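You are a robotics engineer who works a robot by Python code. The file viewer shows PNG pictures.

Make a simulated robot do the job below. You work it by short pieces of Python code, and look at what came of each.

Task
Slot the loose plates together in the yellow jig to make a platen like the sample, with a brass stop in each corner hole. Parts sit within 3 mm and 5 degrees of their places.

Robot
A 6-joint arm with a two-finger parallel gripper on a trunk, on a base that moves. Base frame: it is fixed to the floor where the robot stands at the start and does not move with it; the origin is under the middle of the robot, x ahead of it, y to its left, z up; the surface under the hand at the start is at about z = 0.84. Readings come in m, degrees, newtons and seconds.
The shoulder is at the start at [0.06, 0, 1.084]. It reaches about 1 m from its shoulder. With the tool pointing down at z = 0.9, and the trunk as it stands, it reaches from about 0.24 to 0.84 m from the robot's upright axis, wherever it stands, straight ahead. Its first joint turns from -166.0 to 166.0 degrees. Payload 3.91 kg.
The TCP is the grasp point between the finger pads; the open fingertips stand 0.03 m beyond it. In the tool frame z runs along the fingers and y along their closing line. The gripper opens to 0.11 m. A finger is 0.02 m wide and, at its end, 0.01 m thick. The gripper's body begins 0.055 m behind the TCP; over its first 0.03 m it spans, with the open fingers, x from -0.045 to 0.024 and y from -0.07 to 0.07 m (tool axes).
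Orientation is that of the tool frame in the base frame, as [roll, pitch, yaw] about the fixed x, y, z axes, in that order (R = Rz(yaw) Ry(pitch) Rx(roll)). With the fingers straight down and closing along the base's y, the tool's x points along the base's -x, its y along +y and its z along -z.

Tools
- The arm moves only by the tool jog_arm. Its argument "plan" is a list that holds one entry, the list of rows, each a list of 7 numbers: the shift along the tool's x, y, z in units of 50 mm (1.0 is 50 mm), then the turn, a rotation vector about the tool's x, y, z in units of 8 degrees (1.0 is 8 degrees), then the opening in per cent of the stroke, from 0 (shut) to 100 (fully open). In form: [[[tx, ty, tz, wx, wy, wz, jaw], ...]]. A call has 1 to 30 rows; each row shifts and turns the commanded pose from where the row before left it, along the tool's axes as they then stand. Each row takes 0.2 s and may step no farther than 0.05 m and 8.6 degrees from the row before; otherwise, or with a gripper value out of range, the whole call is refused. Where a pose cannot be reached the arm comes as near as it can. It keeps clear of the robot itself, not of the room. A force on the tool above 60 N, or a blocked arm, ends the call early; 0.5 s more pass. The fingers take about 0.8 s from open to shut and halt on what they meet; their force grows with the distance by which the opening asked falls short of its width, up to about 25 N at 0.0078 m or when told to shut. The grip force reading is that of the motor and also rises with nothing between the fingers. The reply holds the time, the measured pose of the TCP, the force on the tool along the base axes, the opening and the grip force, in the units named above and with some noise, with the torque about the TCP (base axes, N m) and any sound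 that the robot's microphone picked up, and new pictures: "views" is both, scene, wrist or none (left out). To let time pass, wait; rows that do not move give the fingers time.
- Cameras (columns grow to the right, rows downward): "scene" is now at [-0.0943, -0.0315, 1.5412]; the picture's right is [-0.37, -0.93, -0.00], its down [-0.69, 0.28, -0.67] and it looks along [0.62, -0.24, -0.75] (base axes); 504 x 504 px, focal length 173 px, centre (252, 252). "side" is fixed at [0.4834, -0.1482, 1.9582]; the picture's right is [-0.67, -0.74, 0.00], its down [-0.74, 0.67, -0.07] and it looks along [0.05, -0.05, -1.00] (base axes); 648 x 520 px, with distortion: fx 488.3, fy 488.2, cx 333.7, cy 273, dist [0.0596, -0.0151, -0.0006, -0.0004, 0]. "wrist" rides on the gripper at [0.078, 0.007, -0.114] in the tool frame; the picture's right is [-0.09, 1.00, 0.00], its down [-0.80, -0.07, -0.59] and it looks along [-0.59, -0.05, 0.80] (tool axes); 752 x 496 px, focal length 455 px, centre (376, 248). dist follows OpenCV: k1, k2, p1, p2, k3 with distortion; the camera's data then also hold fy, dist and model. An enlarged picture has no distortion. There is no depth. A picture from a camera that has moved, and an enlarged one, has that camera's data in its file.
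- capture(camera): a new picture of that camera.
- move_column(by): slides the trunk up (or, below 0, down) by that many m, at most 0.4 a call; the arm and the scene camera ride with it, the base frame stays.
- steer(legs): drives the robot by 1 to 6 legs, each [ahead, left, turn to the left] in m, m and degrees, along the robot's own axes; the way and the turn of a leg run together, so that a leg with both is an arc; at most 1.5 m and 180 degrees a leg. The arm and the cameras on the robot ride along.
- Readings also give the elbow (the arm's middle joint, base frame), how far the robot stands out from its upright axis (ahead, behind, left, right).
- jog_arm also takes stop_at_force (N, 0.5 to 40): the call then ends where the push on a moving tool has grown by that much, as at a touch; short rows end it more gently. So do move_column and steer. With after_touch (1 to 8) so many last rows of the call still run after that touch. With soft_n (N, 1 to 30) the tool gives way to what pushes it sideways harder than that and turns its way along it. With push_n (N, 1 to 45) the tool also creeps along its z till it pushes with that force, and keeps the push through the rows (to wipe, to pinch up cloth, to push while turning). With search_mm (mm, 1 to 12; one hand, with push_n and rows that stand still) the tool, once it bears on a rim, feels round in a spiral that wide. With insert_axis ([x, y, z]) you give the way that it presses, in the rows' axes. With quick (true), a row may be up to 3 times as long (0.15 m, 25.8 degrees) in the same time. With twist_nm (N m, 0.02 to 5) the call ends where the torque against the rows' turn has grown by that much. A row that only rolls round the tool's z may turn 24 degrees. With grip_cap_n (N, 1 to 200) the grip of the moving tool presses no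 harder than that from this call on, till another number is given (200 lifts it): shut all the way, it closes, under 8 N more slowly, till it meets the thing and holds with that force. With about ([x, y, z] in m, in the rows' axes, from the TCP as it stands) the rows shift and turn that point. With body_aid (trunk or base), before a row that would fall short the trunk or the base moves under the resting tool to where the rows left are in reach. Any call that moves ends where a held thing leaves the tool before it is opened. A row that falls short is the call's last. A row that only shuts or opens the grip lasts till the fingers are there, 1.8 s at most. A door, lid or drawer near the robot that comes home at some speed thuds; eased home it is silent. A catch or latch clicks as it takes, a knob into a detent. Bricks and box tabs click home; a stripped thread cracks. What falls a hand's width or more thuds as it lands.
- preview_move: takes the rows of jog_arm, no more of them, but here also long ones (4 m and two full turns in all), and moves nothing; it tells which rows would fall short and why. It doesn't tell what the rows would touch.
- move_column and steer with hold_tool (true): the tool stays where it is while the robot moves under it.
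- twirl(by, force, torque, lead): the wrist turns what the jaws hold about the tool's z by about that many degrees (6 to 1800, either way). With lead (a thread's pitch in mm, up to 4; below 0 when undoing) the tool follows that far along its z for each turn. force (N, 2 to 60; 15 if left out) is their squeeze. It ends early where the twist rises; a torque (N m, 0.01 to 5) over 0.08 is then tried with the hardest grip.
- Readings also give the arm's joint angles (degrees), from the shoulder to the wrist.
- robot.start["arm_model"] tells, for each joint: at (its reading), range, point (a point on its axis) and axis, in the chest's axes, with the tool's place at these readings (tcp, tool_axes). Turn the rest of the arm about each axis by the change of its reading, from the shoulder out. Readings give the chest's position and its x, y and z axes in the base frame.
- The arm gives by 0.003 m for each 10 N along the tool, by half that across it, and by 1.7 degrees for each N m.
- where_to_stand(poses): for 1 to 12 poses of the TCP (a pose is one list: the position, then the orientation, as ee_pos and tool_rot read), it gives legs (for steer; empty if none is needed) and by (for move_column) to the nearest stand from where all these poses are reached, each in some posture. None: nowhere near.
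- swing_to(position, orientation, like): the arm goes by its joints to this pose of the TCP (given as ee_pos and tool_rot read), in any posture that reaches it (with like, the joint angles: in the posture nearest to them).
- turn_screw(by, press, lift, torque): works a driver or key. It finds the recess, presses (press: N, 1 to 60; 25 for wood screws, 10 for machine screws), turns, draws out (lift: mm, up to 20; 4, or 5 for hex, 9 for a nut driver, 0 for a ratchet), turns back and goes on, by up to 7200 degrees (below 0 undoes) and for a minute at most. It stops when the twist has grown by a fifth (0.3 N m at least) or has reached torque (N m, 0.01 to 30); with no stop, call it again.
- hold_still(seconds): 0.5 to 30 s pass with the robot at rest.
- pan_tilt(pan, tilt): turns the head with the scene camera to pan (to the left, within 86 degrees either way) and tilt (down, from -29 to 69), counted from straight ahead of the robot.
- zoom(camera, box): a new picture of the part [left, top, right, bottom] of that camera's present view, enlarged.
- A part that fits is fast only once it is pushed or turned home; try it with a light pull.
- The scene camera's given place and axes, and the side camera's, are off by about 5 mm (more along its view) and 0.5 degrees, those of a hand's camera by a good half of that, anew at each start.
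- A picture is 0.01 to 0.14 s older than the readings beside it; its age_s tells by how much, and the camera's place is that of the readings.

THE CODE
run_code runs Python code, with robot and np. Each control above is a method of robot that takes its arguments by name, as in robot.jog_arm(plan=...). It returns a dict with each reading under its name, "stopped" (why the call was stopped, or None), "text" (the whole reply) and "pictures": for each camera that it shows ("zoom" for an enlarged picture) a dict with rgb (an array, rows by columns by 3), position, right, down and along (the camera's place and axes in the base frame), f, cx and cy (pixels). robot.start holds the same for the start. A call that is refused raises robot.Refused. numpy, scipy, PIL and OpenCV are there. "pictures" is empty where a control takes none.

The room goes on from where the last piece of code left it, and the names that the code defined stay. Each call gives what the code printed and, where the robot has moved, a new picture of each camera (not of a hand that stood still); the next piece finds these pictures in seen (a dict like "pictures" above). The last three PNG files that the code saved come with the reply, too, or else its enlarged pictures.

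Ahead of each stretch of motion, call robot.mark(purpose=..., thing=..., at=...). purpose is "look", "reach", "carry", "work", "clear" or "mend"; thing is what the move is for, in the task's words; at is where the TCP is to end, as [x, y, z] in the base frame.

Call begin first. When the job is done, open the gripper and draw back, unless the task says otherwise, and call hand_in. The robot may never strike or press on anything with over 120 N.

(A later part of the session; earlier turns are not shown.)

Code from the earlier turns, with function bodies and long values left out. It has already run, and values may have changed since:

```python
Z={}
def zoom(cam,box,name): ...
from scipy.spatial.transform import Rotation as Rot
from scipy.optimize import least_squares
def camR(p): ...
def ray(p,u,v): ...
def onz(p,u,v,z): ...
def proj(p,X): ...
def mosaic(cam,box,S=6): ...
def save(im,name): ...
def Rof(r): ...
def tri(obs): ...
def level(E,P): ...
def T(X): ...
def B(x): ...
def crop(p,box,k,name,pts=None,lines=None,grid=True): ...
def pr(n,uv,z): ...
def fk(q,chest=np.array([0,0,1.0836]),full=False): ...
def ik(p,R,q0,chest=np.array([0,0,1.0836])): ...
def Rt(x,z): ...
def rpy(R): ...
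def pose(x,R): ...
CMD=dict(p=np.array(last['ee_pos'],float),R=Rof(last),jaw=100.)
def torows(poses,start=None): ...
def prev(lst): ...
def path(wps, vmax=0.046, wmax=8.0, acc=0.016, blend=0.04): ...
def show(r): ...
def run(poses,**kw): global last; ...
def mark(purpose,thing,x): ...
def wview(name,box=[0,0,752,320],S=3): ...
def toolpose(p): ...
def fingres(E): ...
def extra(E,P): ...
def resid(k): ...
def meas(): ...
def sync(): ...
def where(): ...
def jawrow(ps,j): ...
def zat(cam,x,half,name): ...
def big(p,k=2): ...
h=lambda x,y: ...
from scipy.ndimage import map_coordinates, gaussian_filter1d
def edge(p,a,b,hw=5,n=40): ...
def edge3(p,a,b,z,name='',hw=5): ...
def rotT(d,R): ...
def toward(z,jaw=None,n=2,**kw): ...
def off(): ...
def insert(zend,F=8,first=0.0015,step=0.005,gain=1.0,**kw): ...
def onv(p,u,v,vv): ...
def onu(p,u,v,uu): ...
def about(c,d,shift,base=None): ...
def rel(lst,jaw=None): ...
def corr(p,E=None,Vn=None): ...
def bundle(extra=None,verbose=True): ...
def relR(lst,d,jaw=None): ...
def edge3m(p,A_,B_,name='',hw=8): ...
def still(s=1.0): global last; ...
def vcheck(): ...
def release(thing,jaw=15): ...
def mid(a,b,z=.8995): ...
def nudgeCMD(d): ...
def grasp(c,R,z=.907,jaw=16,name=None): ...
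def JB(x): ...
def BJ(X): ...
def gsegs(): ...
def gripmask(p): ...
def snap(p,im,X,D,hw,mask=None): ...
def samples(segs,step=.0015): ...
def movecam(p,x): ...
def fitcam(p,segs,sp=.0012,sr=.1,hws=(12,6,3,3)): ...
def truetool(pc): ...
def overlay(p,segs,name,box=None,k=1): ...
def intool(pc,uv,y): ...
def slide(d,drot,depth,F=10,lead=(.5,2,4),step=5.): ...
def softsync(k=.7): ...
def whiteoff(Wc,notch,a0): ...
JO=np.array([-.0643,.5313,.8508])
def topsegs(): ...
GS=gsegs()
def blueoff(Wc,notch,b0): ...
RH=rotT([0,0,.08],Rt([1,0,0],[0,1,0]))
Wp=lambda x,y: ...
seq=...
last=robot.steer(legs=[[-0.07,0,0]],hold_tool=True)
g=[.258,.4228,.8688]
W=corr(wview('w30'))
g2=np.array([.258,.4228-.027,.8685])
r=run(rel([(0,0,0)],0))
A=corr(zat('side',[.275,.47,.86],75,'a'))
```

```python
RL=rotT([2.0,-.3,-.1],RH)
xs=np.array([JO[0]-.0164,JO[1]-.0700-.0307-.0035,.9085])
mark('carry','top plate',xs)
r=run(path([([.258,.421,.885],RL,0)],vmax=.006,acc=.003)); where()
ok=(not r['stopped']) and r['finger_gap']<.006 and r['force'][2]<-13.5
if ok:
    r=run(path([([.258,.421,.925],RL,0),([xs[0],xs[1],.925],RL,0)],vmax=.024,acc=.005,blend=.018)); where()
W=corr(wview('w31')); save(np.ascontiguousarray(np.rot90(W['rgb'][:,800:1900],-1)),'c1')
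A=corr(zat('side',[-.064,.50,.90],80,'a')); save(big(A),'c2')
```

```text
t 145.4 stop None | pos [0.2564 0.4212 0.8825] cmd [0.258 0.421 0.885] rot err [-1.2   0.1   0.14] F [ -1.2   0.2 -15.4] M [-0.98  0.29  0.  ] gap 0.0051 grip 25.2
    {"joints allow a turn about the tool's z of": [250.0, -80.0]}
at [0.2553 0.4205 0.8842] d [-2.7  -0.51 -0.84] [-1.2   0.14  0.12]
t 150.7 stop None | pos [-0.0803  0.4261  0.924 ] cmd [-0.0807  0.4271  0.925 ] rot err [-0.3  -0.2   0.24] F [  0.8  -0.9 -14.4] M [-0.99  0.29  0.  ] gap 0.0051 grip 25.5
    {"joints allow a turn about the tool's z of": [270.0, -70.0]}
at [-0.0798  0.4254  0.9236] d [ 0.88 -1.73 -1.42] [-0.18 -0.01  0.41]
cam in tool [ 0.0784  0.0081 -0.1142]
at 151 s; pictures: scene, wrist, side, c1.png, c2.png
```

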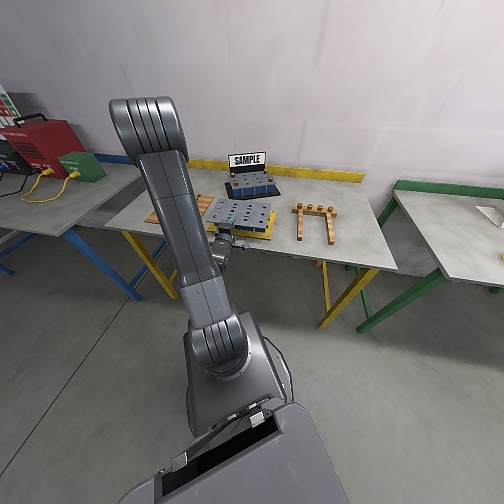

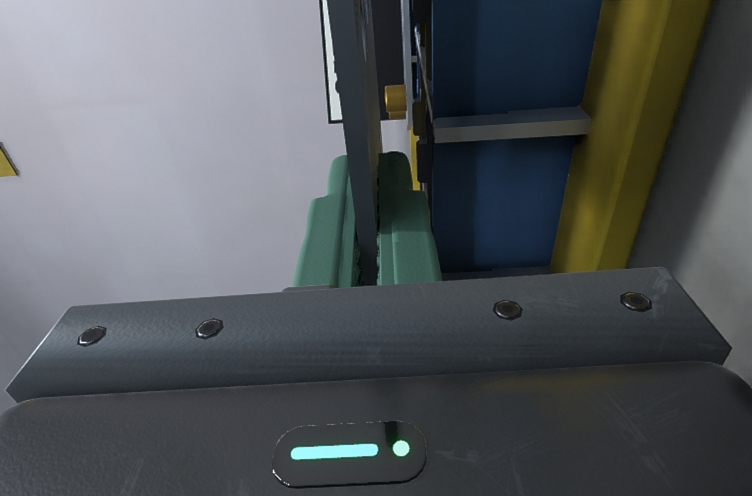

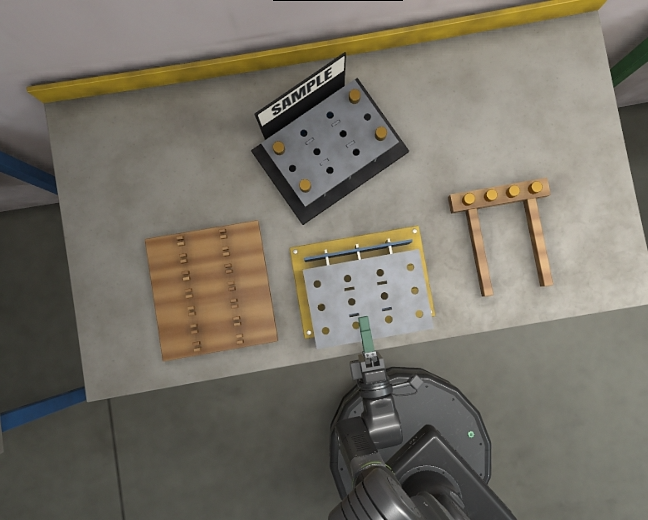

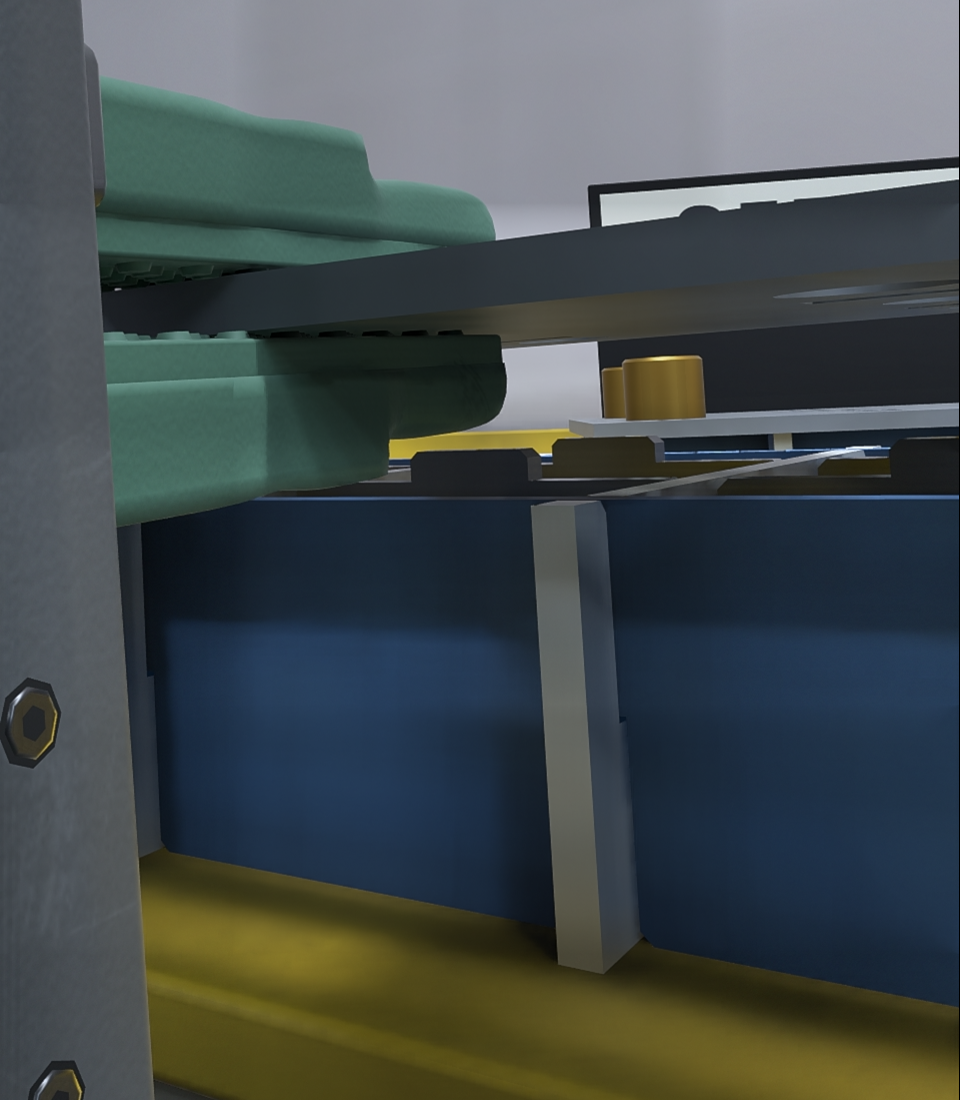

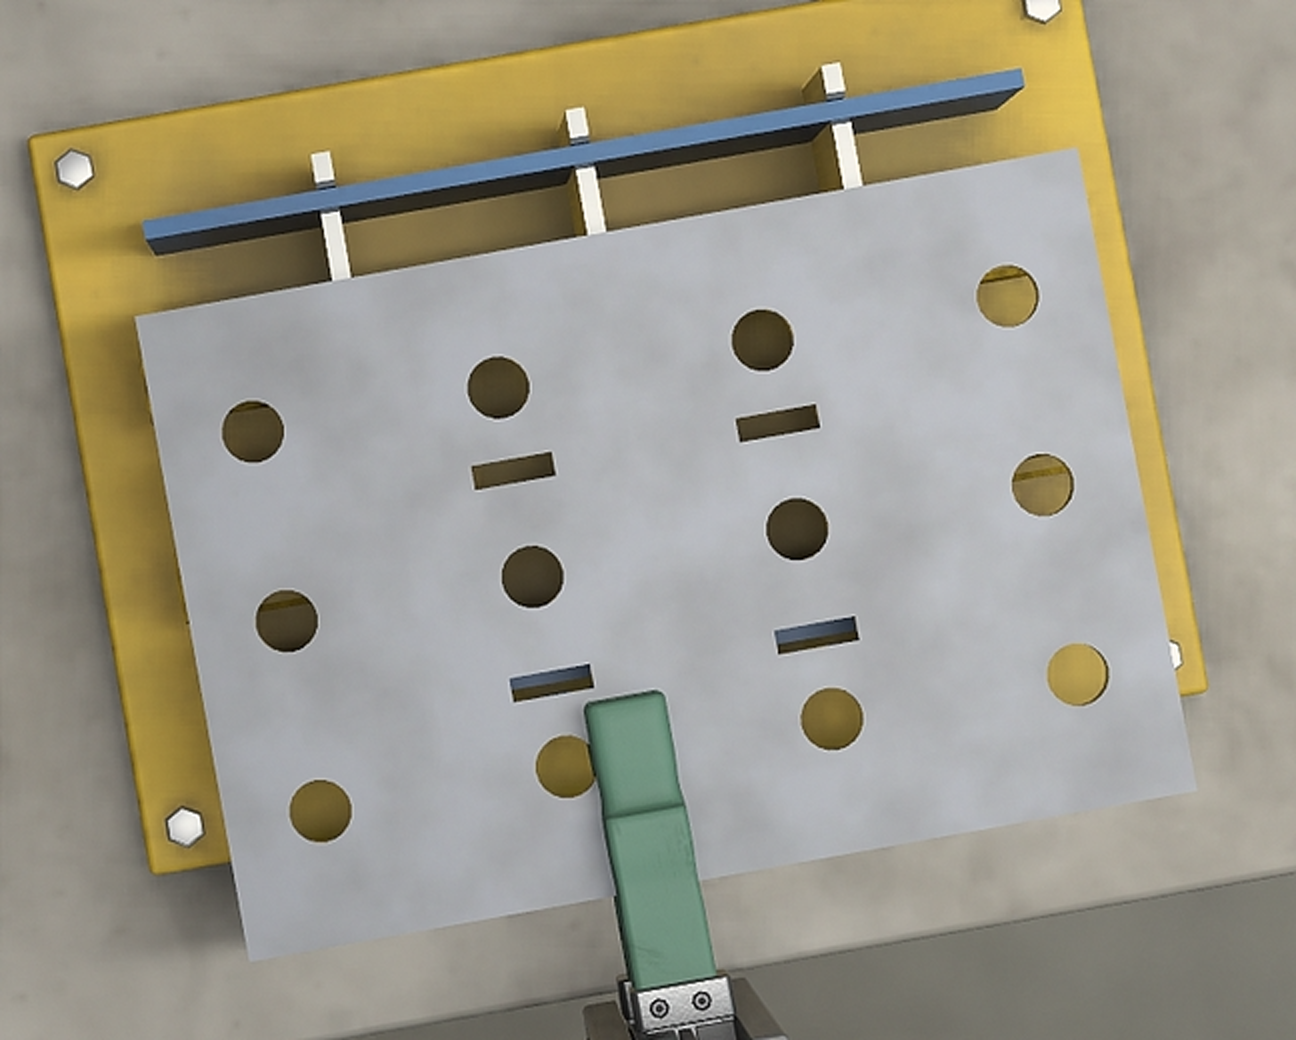

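```python
Jc=fitcam(corr(Z['m_jig5']),GS,hws=(4,3))
def sidec(p):
    q=dict(p)
    for k in ('position','right','down','along'): q[k]=Jc[k]
    return q
def topmodel():
    S=[((-125,-85),(-35,-85)),((0,-85),(125,-85)),((-125,85),(125,85)),((-125,-85),(-125,85)),((125,-85),(125,85))]
    for a in (-100,-35,35,100):
        for b in (-50,0,50):
            an=np.linspace(0,2*np.pi,17); c=np.c_[a+8.2*np.cos(an),b+8.2*np.sin(an)]; S+=list(zip(c[:-1],c[1:]))
    X=[];D=[]
    for a,b in S:
        a=np.array(a,float);b=np.array(b,float);L=np.linalg.norm(b-a);n=max(1,int(L/3))
        for t in (np.arange(n)+.5)/n: X.append(np.r_[a+(b-a)*t,0]);D.append(np.r_[(b-a)/L,0])
    return np.array(X),np.array(D)
TX,TD=topmodel()
def fittop(x0,z,pitch=0.,roll=0.,name='c2'):
    p=sidec(mosaic('side',[285,220,445,355])); p['cam']='side'; im=p['rgb'].astype(np.float32); x=np.array(x0,float)
    Rm=lambda x:Rot.from_euler('xyz',[pitch,roll,x[2]],degrees=True).as_matrix()
    pts=lambda x:JB(TX@Rm(x).T+[x[0],x[1],z])
    for hw in (10,5,3):
        ok,q,n=snap(p,im,pts(x),B(TD@Rm(x).T),hw)
        s=least_squares(lambda x:((proj(p,pts(x)[ok])-q[ok])*n[ok]).sum(1),x,loss='cauchy',f_scale=hw/4); x=s.x
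    print('top plate a,b,yaw',x.round(2),'n',ok.sum(),'med %.2f'%np.median(abs(s.fun))); save(p,name); return x,p
for uv in [(368,336),(415,328),(559,303),(607,295),(395,490),(442,481),(587,457),(634,448)]: print(BJ(onz(Jc,*uv,JO[2]+.055)).round(2),end=' ')
t,R=meas(); zc=(t[2]+.0025+.065*np.sin(np.radians(1.7))-JO[2])*1000
x,p=fittop([0,-41,.4],zc,1.7,-.3)
Wp=lambda x,y:(800+y,959-x)
vb=T(JB([0,-70,0]))[1]; vt=T(JB([0,-30.5,0]))[1]
print('blue top',onv(W,*Wp(400,498),vb),onv(W,*Wp(900,498),vb),'tab top',onv(W,*Wp(470,450),vt),'white end',onv(W,*Wp(553,505),vb-.01),onv(W,*Wp(581,969),vb-.01))
print('plate front bottom',onv(W,*Wp(900,266),.406),onv(W,*Wp(300,327),.406),'far edge',onv(W,*Wp(900,324),.576),onv(W,*Wp(550,345),.576))
```

```text
fitcam n 724 med 0.14 shift [0.02 0.39 0.32] [-0.07 -0.01  0.03]
[-43.79  27.63  55.  ] [-26.59  27.61  55.  ] [26.17 27.72 55.  ] [43.74 27.64 55.  ] [-43.68 -28.67  55.  ] [-26.48 -28.35  55.  ] [ 26.38 -28.68  55.  ] [ 43.61 -28.36  55.  ] top plate a,b,yaw [  0.98 -41.46   0.43] n 458 med 0.01
blue top [-0.088   0.4613  0.902 ] [-0.0299  0.4613  0.9018] tab top [-0.0976  0.5008  0.9067] white end [-0.063   0.4513  0.9018] [-0.0631  0.4513  0.852 ]
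plate front bottom [-0.0183  0.406   0.9207] [-0.0654  0.406   0.9204] far edge [-0.0495  0.576   0.9248] [-0.1157  0.576   0.9257]
at 151 s; pictures: c2.png
```

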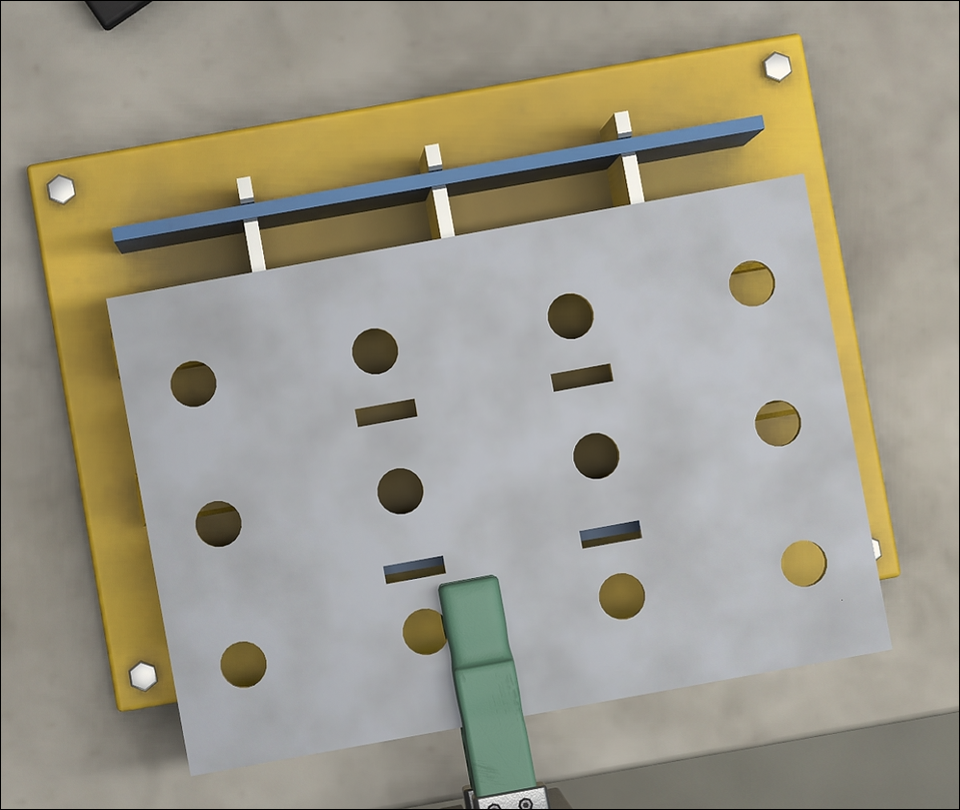

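```python
ps=relR([(-.7,1,-2.5)],[-.7,.15,-.2])+relR([(-1.3,2,-5.5),(-1.3,2,-9),(-1.3,2,-12),(-1.3,2,-14),(-1.3,2,-15.5),(-1.3,2,-16.5)],[-1.5,.3,-.38])
r=run(ps,stop_at_force=12); t,R=where()
x,p=fittop([0,-39.5,0],60.5)
W=corr(wview('w32')); save(np.ascontiguousarray(np.rot90(W['rgb'][:,800:1900],-1)),'c1')
```

```text
t 152.4 stop None | pos [-0.083   0.4296  0.9087] cmd [-0.082   0.4291  0.9085] rot err [ 0.4  -0.2   0.22] F [ -0.    0.6 -12.6] M [-0.82  0.31  0.01] gap 0.0051 grip 25.4
    {"joints allow a turn about the tool's z of": [260.0, -70.0]}
at [-0.0834  0.4284  0.9093] d [-1.39 -0.73  0.78] [0.33 0.03 0.21]
top plate a,b,yaw [ -1.29 -39.31  -0.1 ] n 458 med 0.01
cam in tool [ 0.0772  0.0068 -0.115 ]
at 152 s; pictures: scene, wrist, side, c2.png, c1.png
```

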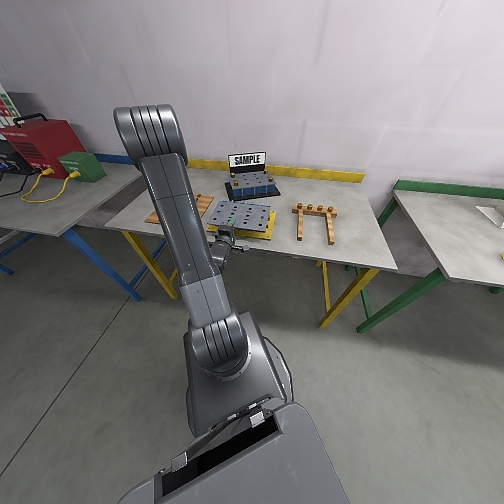

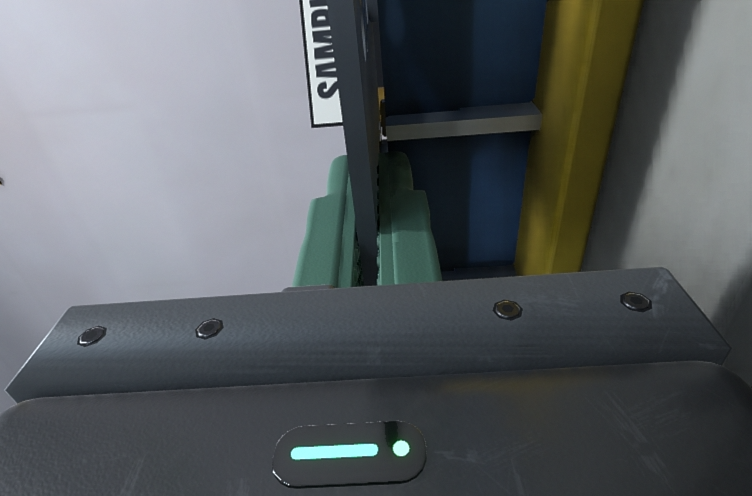

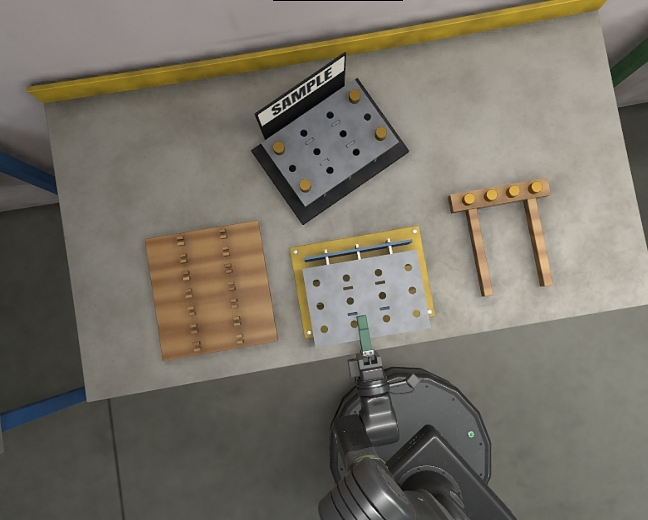

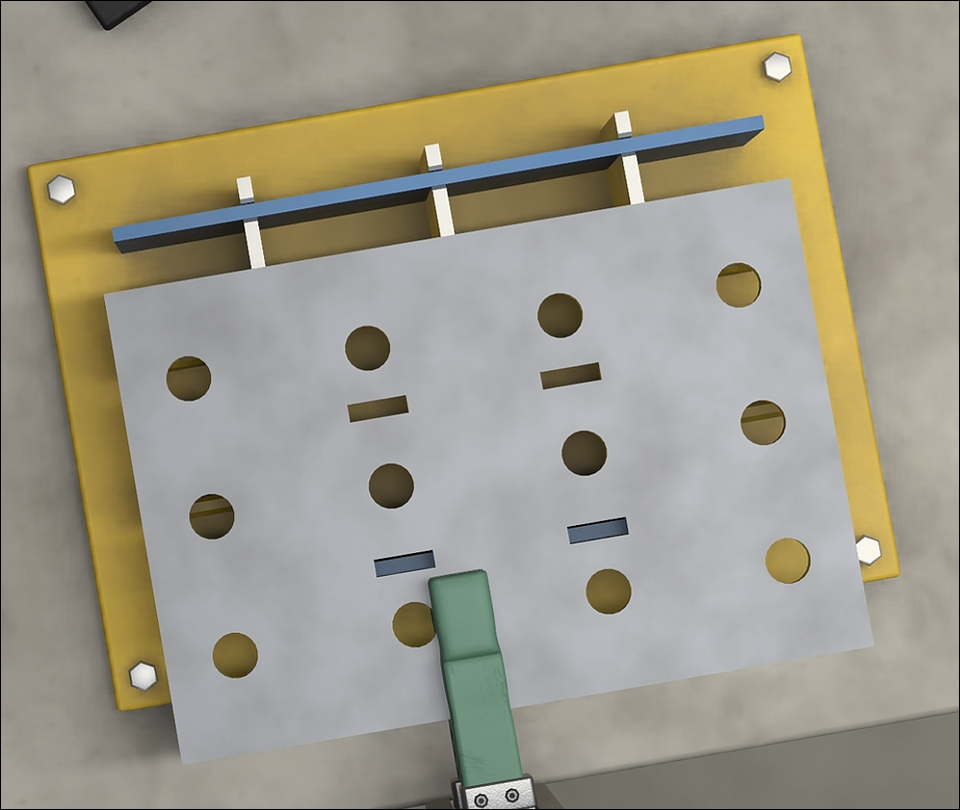

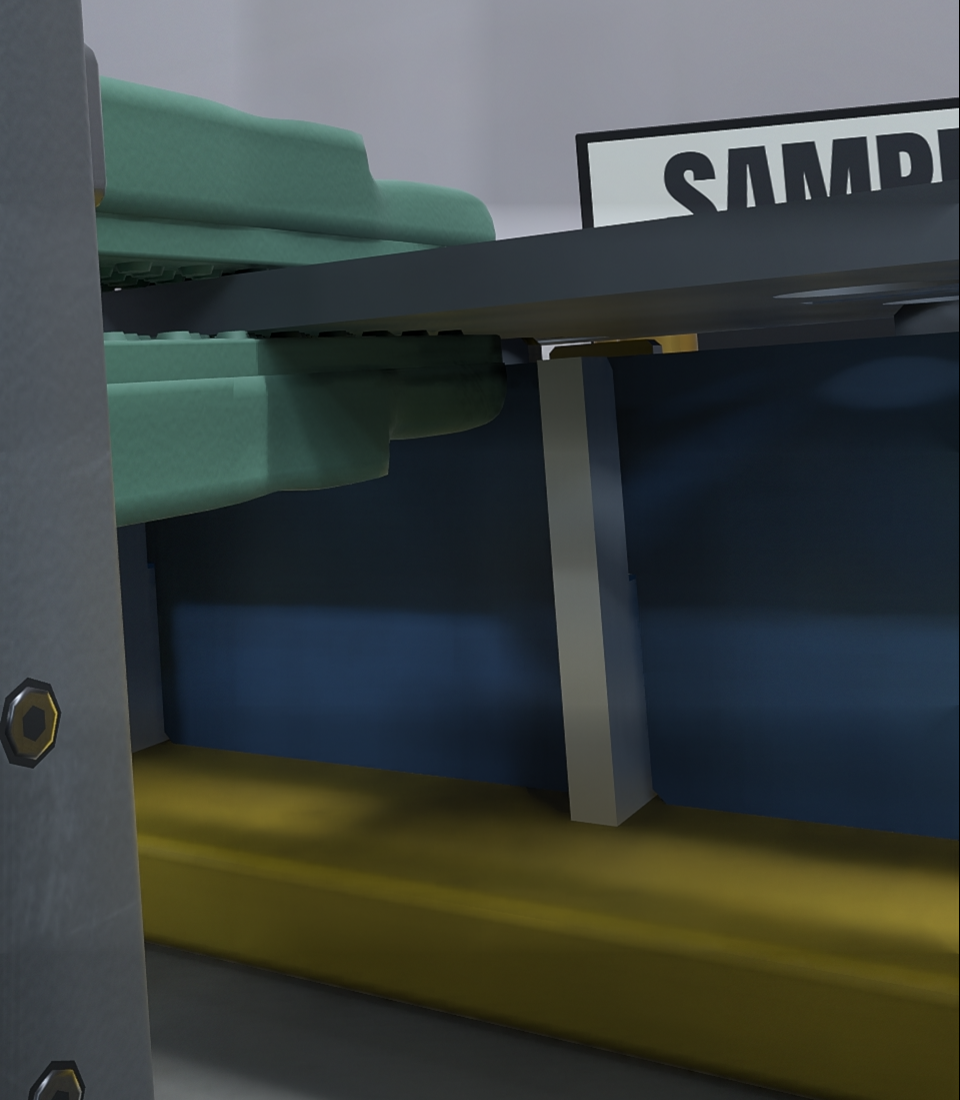

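```python
r=run(relR([(.8,0,-1.2)],[-.5,0,0]))
mark('reach','top plate',[-.082,.390,.909])
r=run(rel([(0,0,1.2)],11)); where()
t=T(CMD['p'])
r=run(path([(t+[0,-.0385,0],None,11)],vmax=.010,acc=.005)); t,R=where()
x,p=fittop([-.5,-39.5,0],60.)
W=corr(wview('w33')); save(np.ascontiguousarray(np.rot90(W['rgb'][:,800:1900],-1)),'c1')
```

```text
t 152.9 stop None | pos [-0.0819  0.4295  0.9088] cmd [-0.0812  0.4291  0.9073] rot err [ 0.8  -0.09  0.42] F [-1.1  1.  -6.7] M [-0.35  0.24  0.12] gap 0.0051 grip 25.1
    {"joints allow a turn about the tool's z of": [260.0, -70.0]}
t 153.6 stop None | pos [-0.0809  0.4287  0.9088] cmd [-0.0812  0.4291  0.9085] rot err [-0.   -0.19 -0.08] F [ 0.3 -0.1 -1.5] M [0.04 0.04 0.01] gap 0.0123 grip 0.8
    {"joints allow a turn about the tool's z of": [260.0, -70.0]}
at [-0.0825  0.429   0.9079] d [-1.31 -0.12 -0.59] [-0.2  -0.13 -0.  ]
t 155.3 stop None | pos [-0.0803  0.3903  0.9109] cmd [-0.0812  0.3906  0.9085] rot err [-0.2  -0.39 -0.08] F [-0.4  1.4 -1.9] M [0.   0.05 0.01] gap 0.0124 grip 1.4
    {"joints allow a turn about the tool's z of": [260.0, -70.0]}
at [-0.0821  0.3888  0.9098] d [-0.92 -1.77  1.32] [-0.27 -0.17  0.03]
top plate a,b,yaw [ -0.89 -42.6    0.09] n 458 med 0.24
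cam in tool [ 0.0761  0.0084 -0.1151]
at 155 s; pictures: scene, wrist, side, c2.png, c1.png
```

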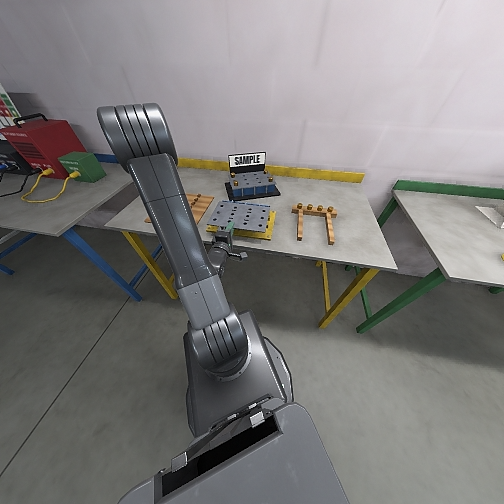

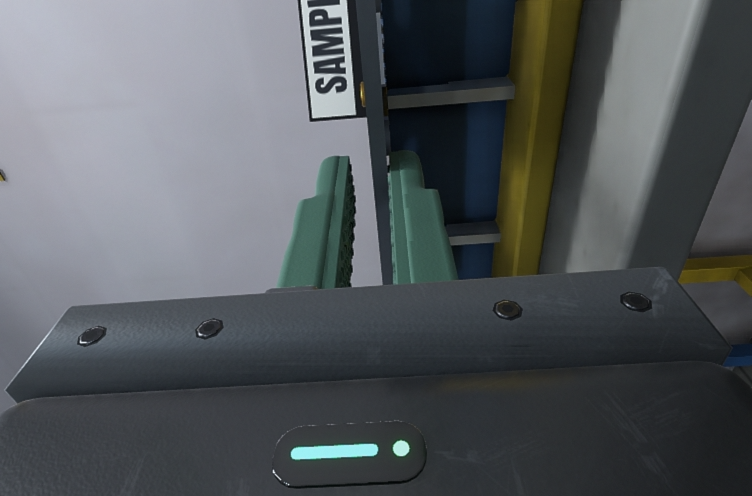

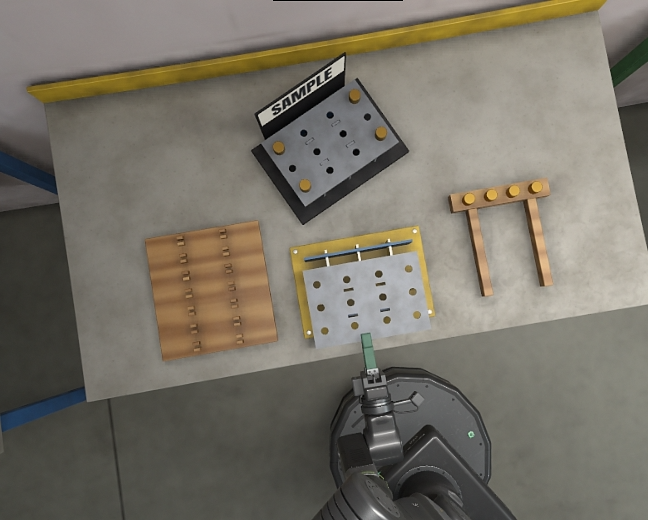

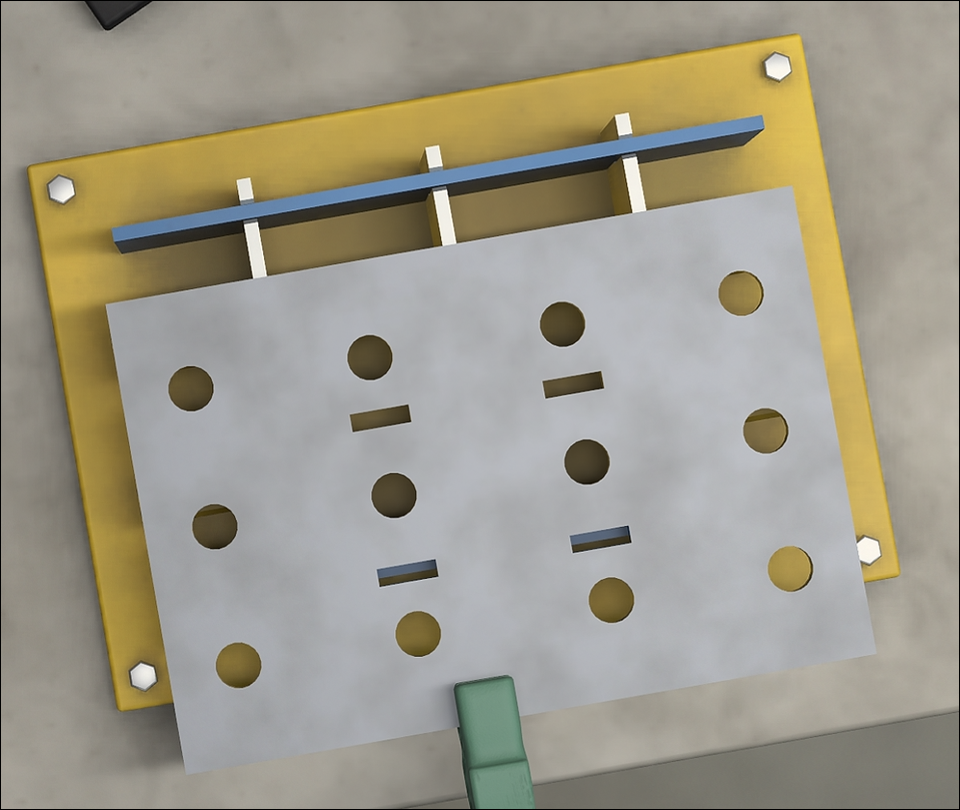

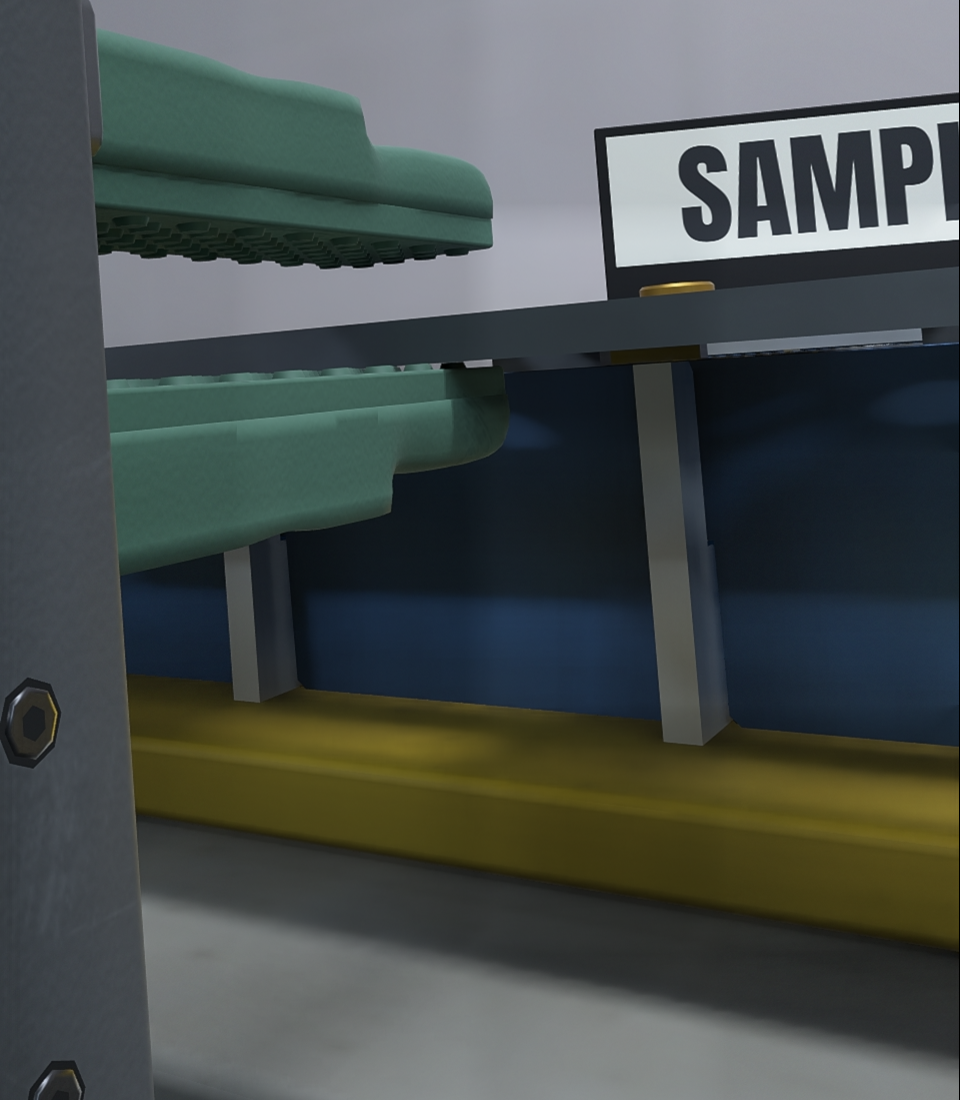

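```python
r=run(rel([(0,-2.2,0),(0,-4.5,0)])+rel([(0,-4.5,0)],0)); where()
x,p=fittop(x,60.)
def tipb(p,t):
    a=BJ(B(t)); A_,B_=edge3m(p,T(JB([a[0]-6,a[1]+31,64])),T(JB([a[0]+6,a[1]+31,64])),hw=8); return BJ(B((A_+B_)/2))[1]
t,R=where(); tb=tipb(p,t); print('tip b',tb,'depth',tb-(x[1]-85))
assert 7<tb-(x[1]-85)<13.5
mark('work','top plate',[t[0]-x[0]/1000,t[1]-x[1]/1000,.904])
t=T(CMD['p'])
r=run(path([(t+[-x[0]/1000*.7,(-x[1]-5)/1000,0],None,0)],vmax=.005,acc=.003),stop_at_force=14); t,R=where()
x,p=fittop([0,-5,0],60.); print('tip',tipb(p,t))
W=corr(wview('w34')); save(np.ascontiguousarray(np.rot90(W['rgb'][:,800:1900],-1)),'c1')
```

```text
t 156.6 stop None | pos [-0.0803  0.3842  0.9089] cmd [-0.0812  0.3861  0.9085] rot err [-0.1  -0.09  0.02] F [-0.   0.4 -0.5] M [-0.1   0.04 -0.12] gap 0.0045 grip 24.4
    {"joints allow a turn about the tool's z of": [260.0, -70.0]}
at [-0.0809  0.3847  0.9095] d [ 0.34 -1.36  0.99] [-0.15  0.09 -0.03]
top plate a,b,yaw [ -0.89 -42.36   0.07] n 458 med 0.24
at [-0.0809  0.3847  0.9095] d [ 0.34 -1.36  0.99] [-0.15  0.09 -0.03]
tip b -116.69508028086214 depth 10.662048100196415
t 158.9 stop None | pos [-0.0819  0.4224  0.9089] cmd [-0.0806  0.4235  0.9085] rot err [-0.1  -0.09  0.02] F [-0.9 -3.3  0.7] M [-0.06  0.11  0.07] gap 0.005 grip 25.1
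    {"joints allow a turn about the tool's z of": [260.0, -70.0]}
at [-0.0828  0.4226  0.9105] d [-2.2  -0.87  2.05] [-0.05  0.04  0.16]
top plate a,b,yaw [-1.69 -4.54  0.1 ] n 458 med 0.25
tip -78.97185628575801
cam in tool [ 0.0771  0.0058 -0.1134]
at 159 s; pictures: scene, wrist, side, c2.png, c1.png
```

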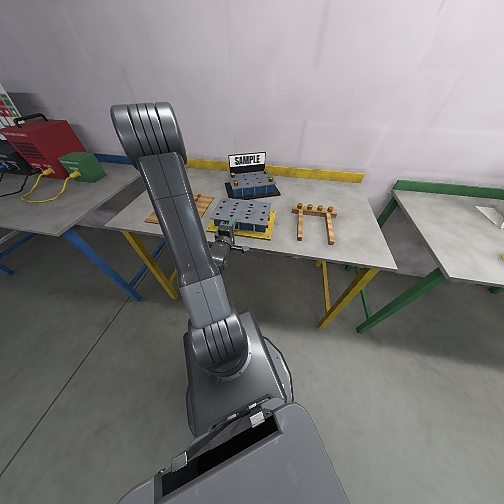

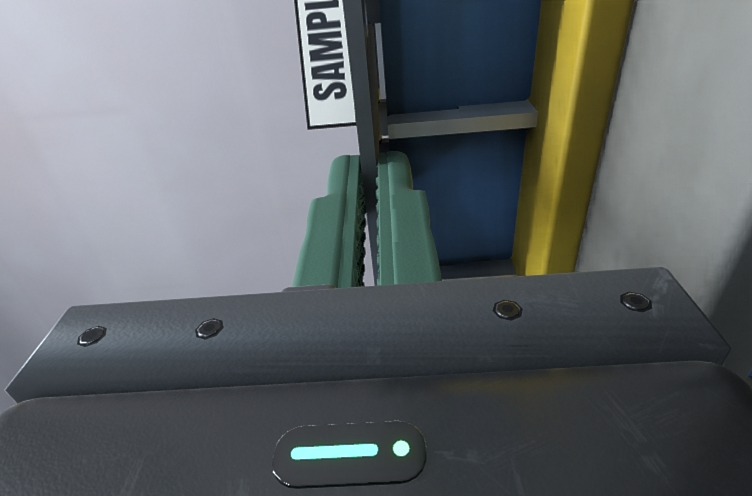

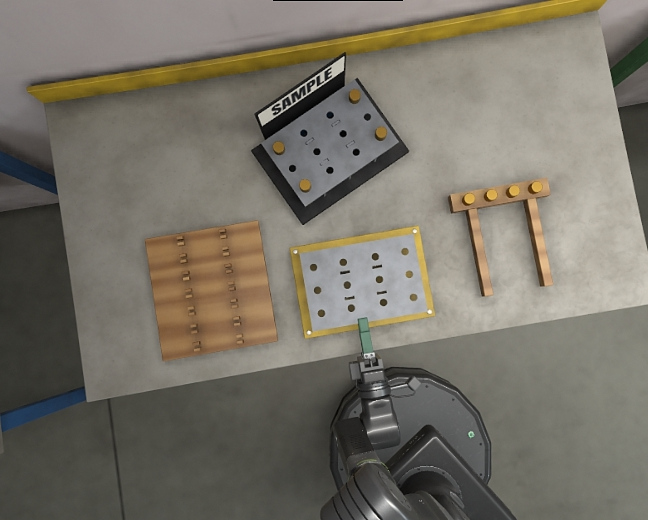

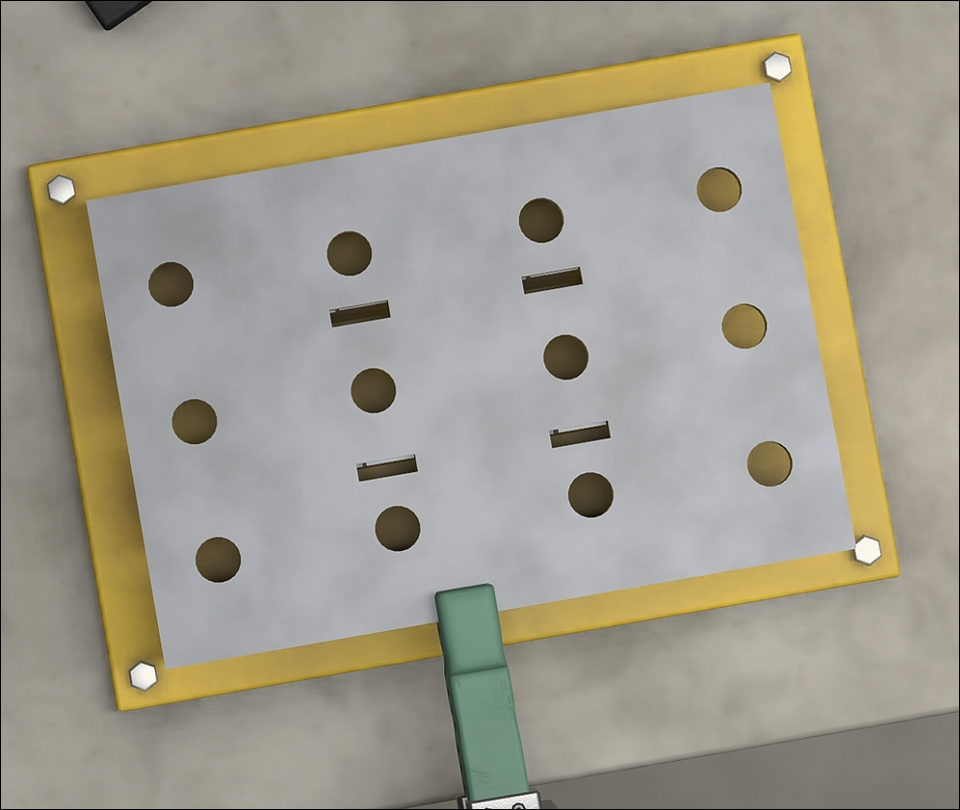

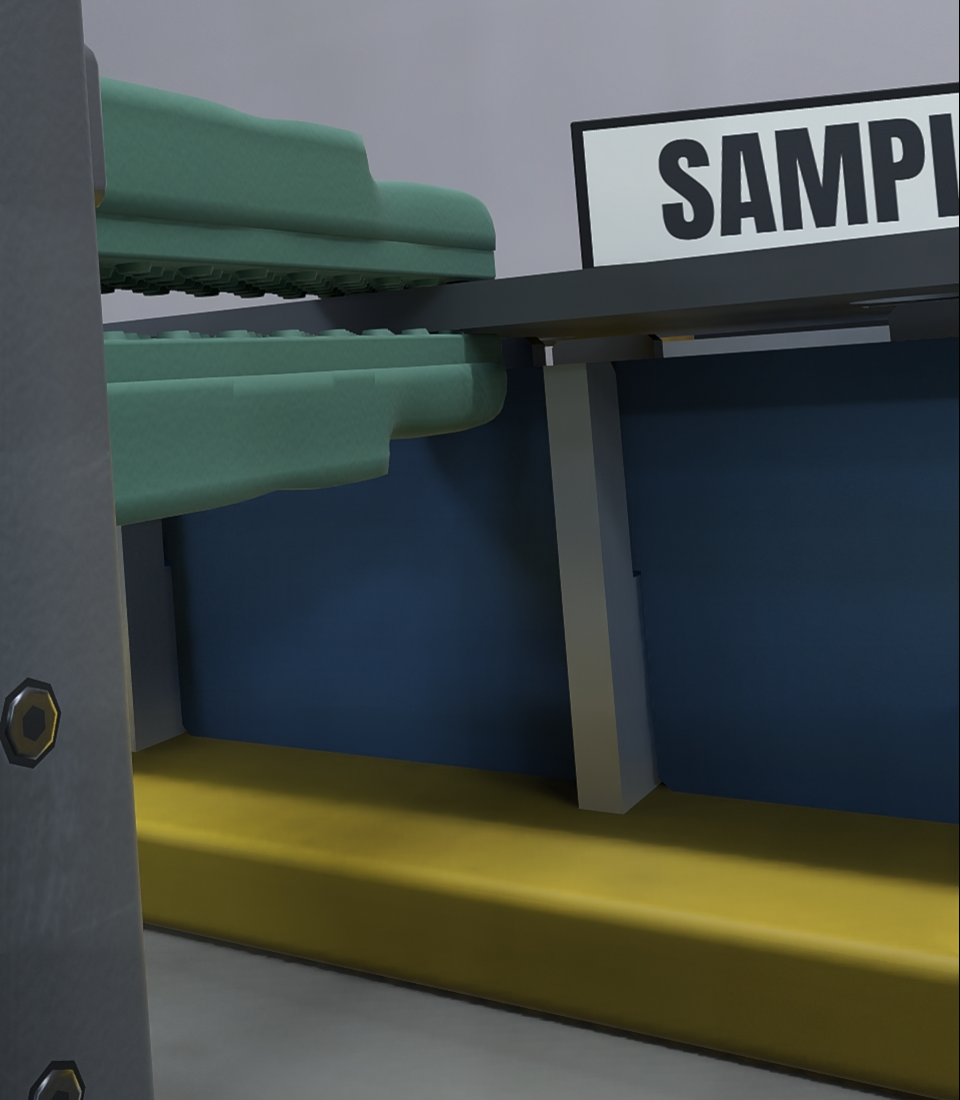

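```python
r=run(rel([(.7,1.2,-.2),(1.3,2.4,-.4),(1.7,3.4,-.6),(1.7,4.1,-.8),(1.7,4.7,-1),(1.7,5.3,-1.2),(1.7,5.8,-1.4)]),stop_at_force=12); t,R=where()
x,p=fittop([0,0,0],57.)
W=corr(wview('w35')); save(np.ascontiguousarray(np.rot90(W['rgb'][:,800:1900],-1)),'c1')
```

```text
t 161.2 stop None | pos [-0.0814  0.4271  0.9097] cmd [-0.0789  0.4293  0.9071] rot err [0.5  0.01 0.12] F [-0.1 -6.8  6. ] M [ 0.13  0.08 -0.01] gap 0.005 grip 24.9
    {"joints allow a turn about the tool's z of": [260.0, -70.0]}
at [-0.0816  0.4274  0.9072] d [-2.71 -1.89  0.1 ] [0.26 0.01 0.03]
top plate a,b,yaw [-1.04 -0.32  0.11] n 458 med 0.77
cam in tool [ 0.0773  0.0092 -0.1136]
at 161 s; pictures: scene, wrist, side, c2.png, c1.png
```

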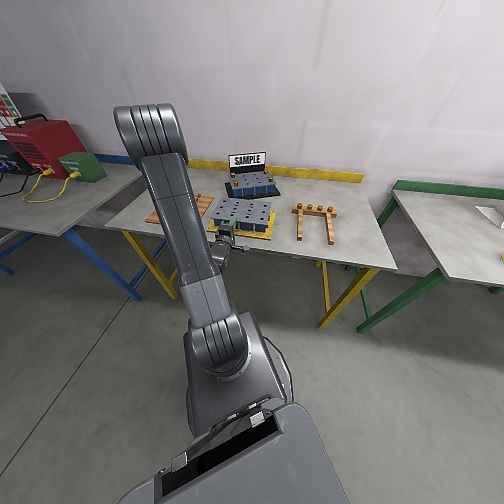

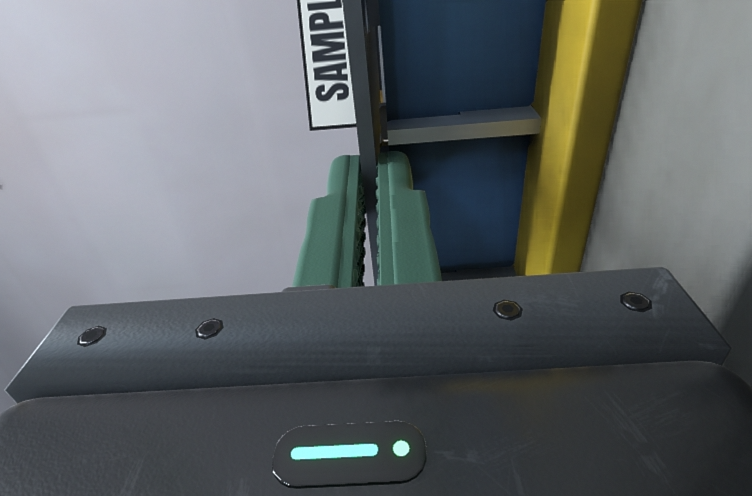

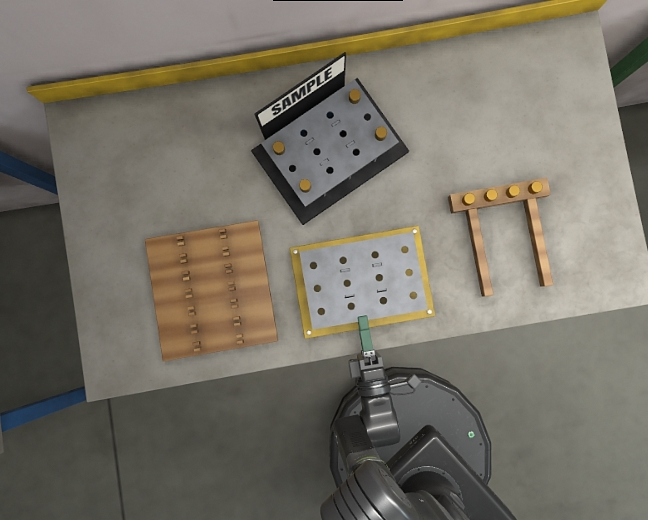

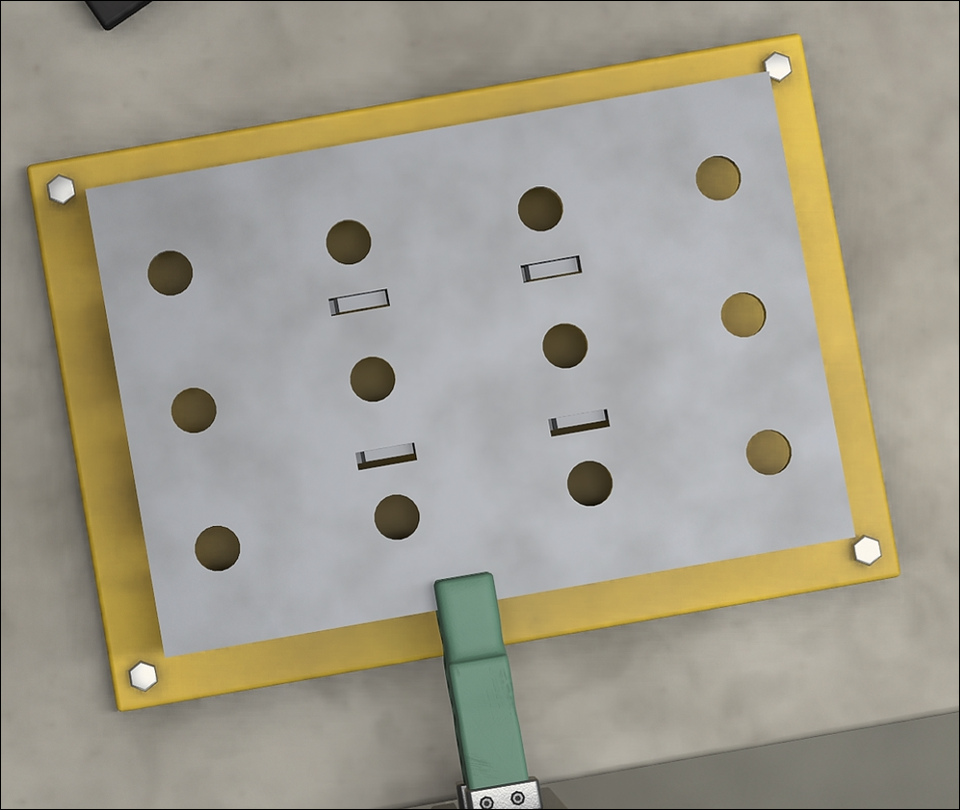

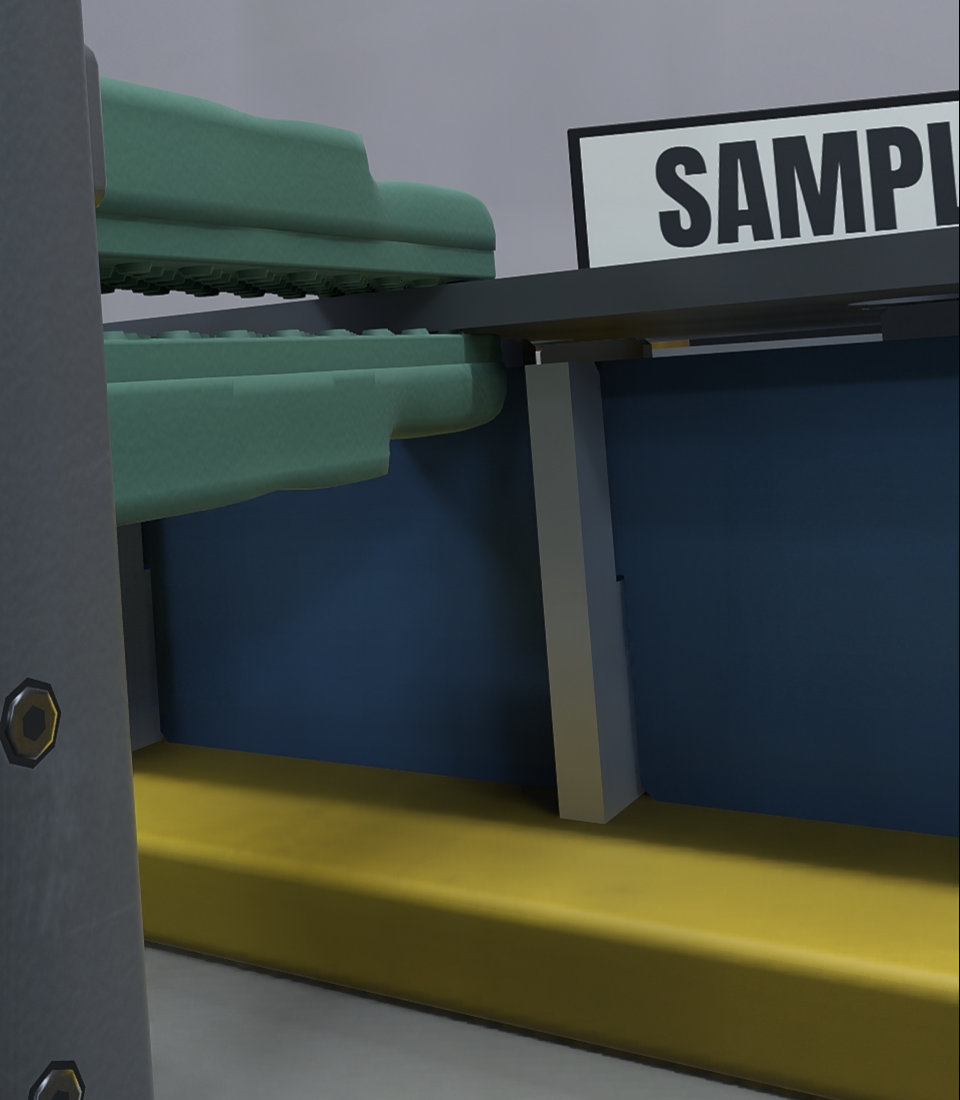

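```python
def slotview(name='c1'):
    ps=[zat('side',T(JB([0,0,58])),30,'a') for i in range(4)]
    p=sidec(ps[0]); p['rgb']=np.mean([q['rgb'].astype(float) for q in ps],0).astype(np.uint8); save(big(p),name)
    g=p['rgb'].astype(np.float32).mean(2)
    bs=np.arange(-5,5.01,.5)
    for a in (-35,35):
        for b in (-28,28):
            pr_=0
            for da in np.linspace(-5,5,11):
                q=proj(p,JB(np.c_[np.full(len(bs),a+da),b+bs,np.full(len(bs),57)])); pr_=pr_+map_coordinates(g,[q[:,1],q[:,0]],order=1)/11
            print(a,b,pr_.round().astype(int))
    return p
x,p=fittop([0,0,0],60.,name='c2'); p=slotview()
```

```text
top plate a,b,yaw [-1.26 -0.46  0.11] n 458 med 0.25
-35 -28 [179 179 180  30  39  42  46  42 170 171 171 172 171 171 171 161 182 180 179 179 179]
-35 28 [163 163 167  98  47 167 168 168 168 168 168 168 168 168 176  68 159 165 165 165 166]
35 -28 [180 179 188  53  38  40  45  40 163 175 175 175 176 176 176 172 175 176 176 177 177]
35 28 [175 175 175 152  42 163 172 172 172 173 174 174 175 175 183  70 139 173 172 172 172]
at 161 s; pictures: c2.png, c1.png
```

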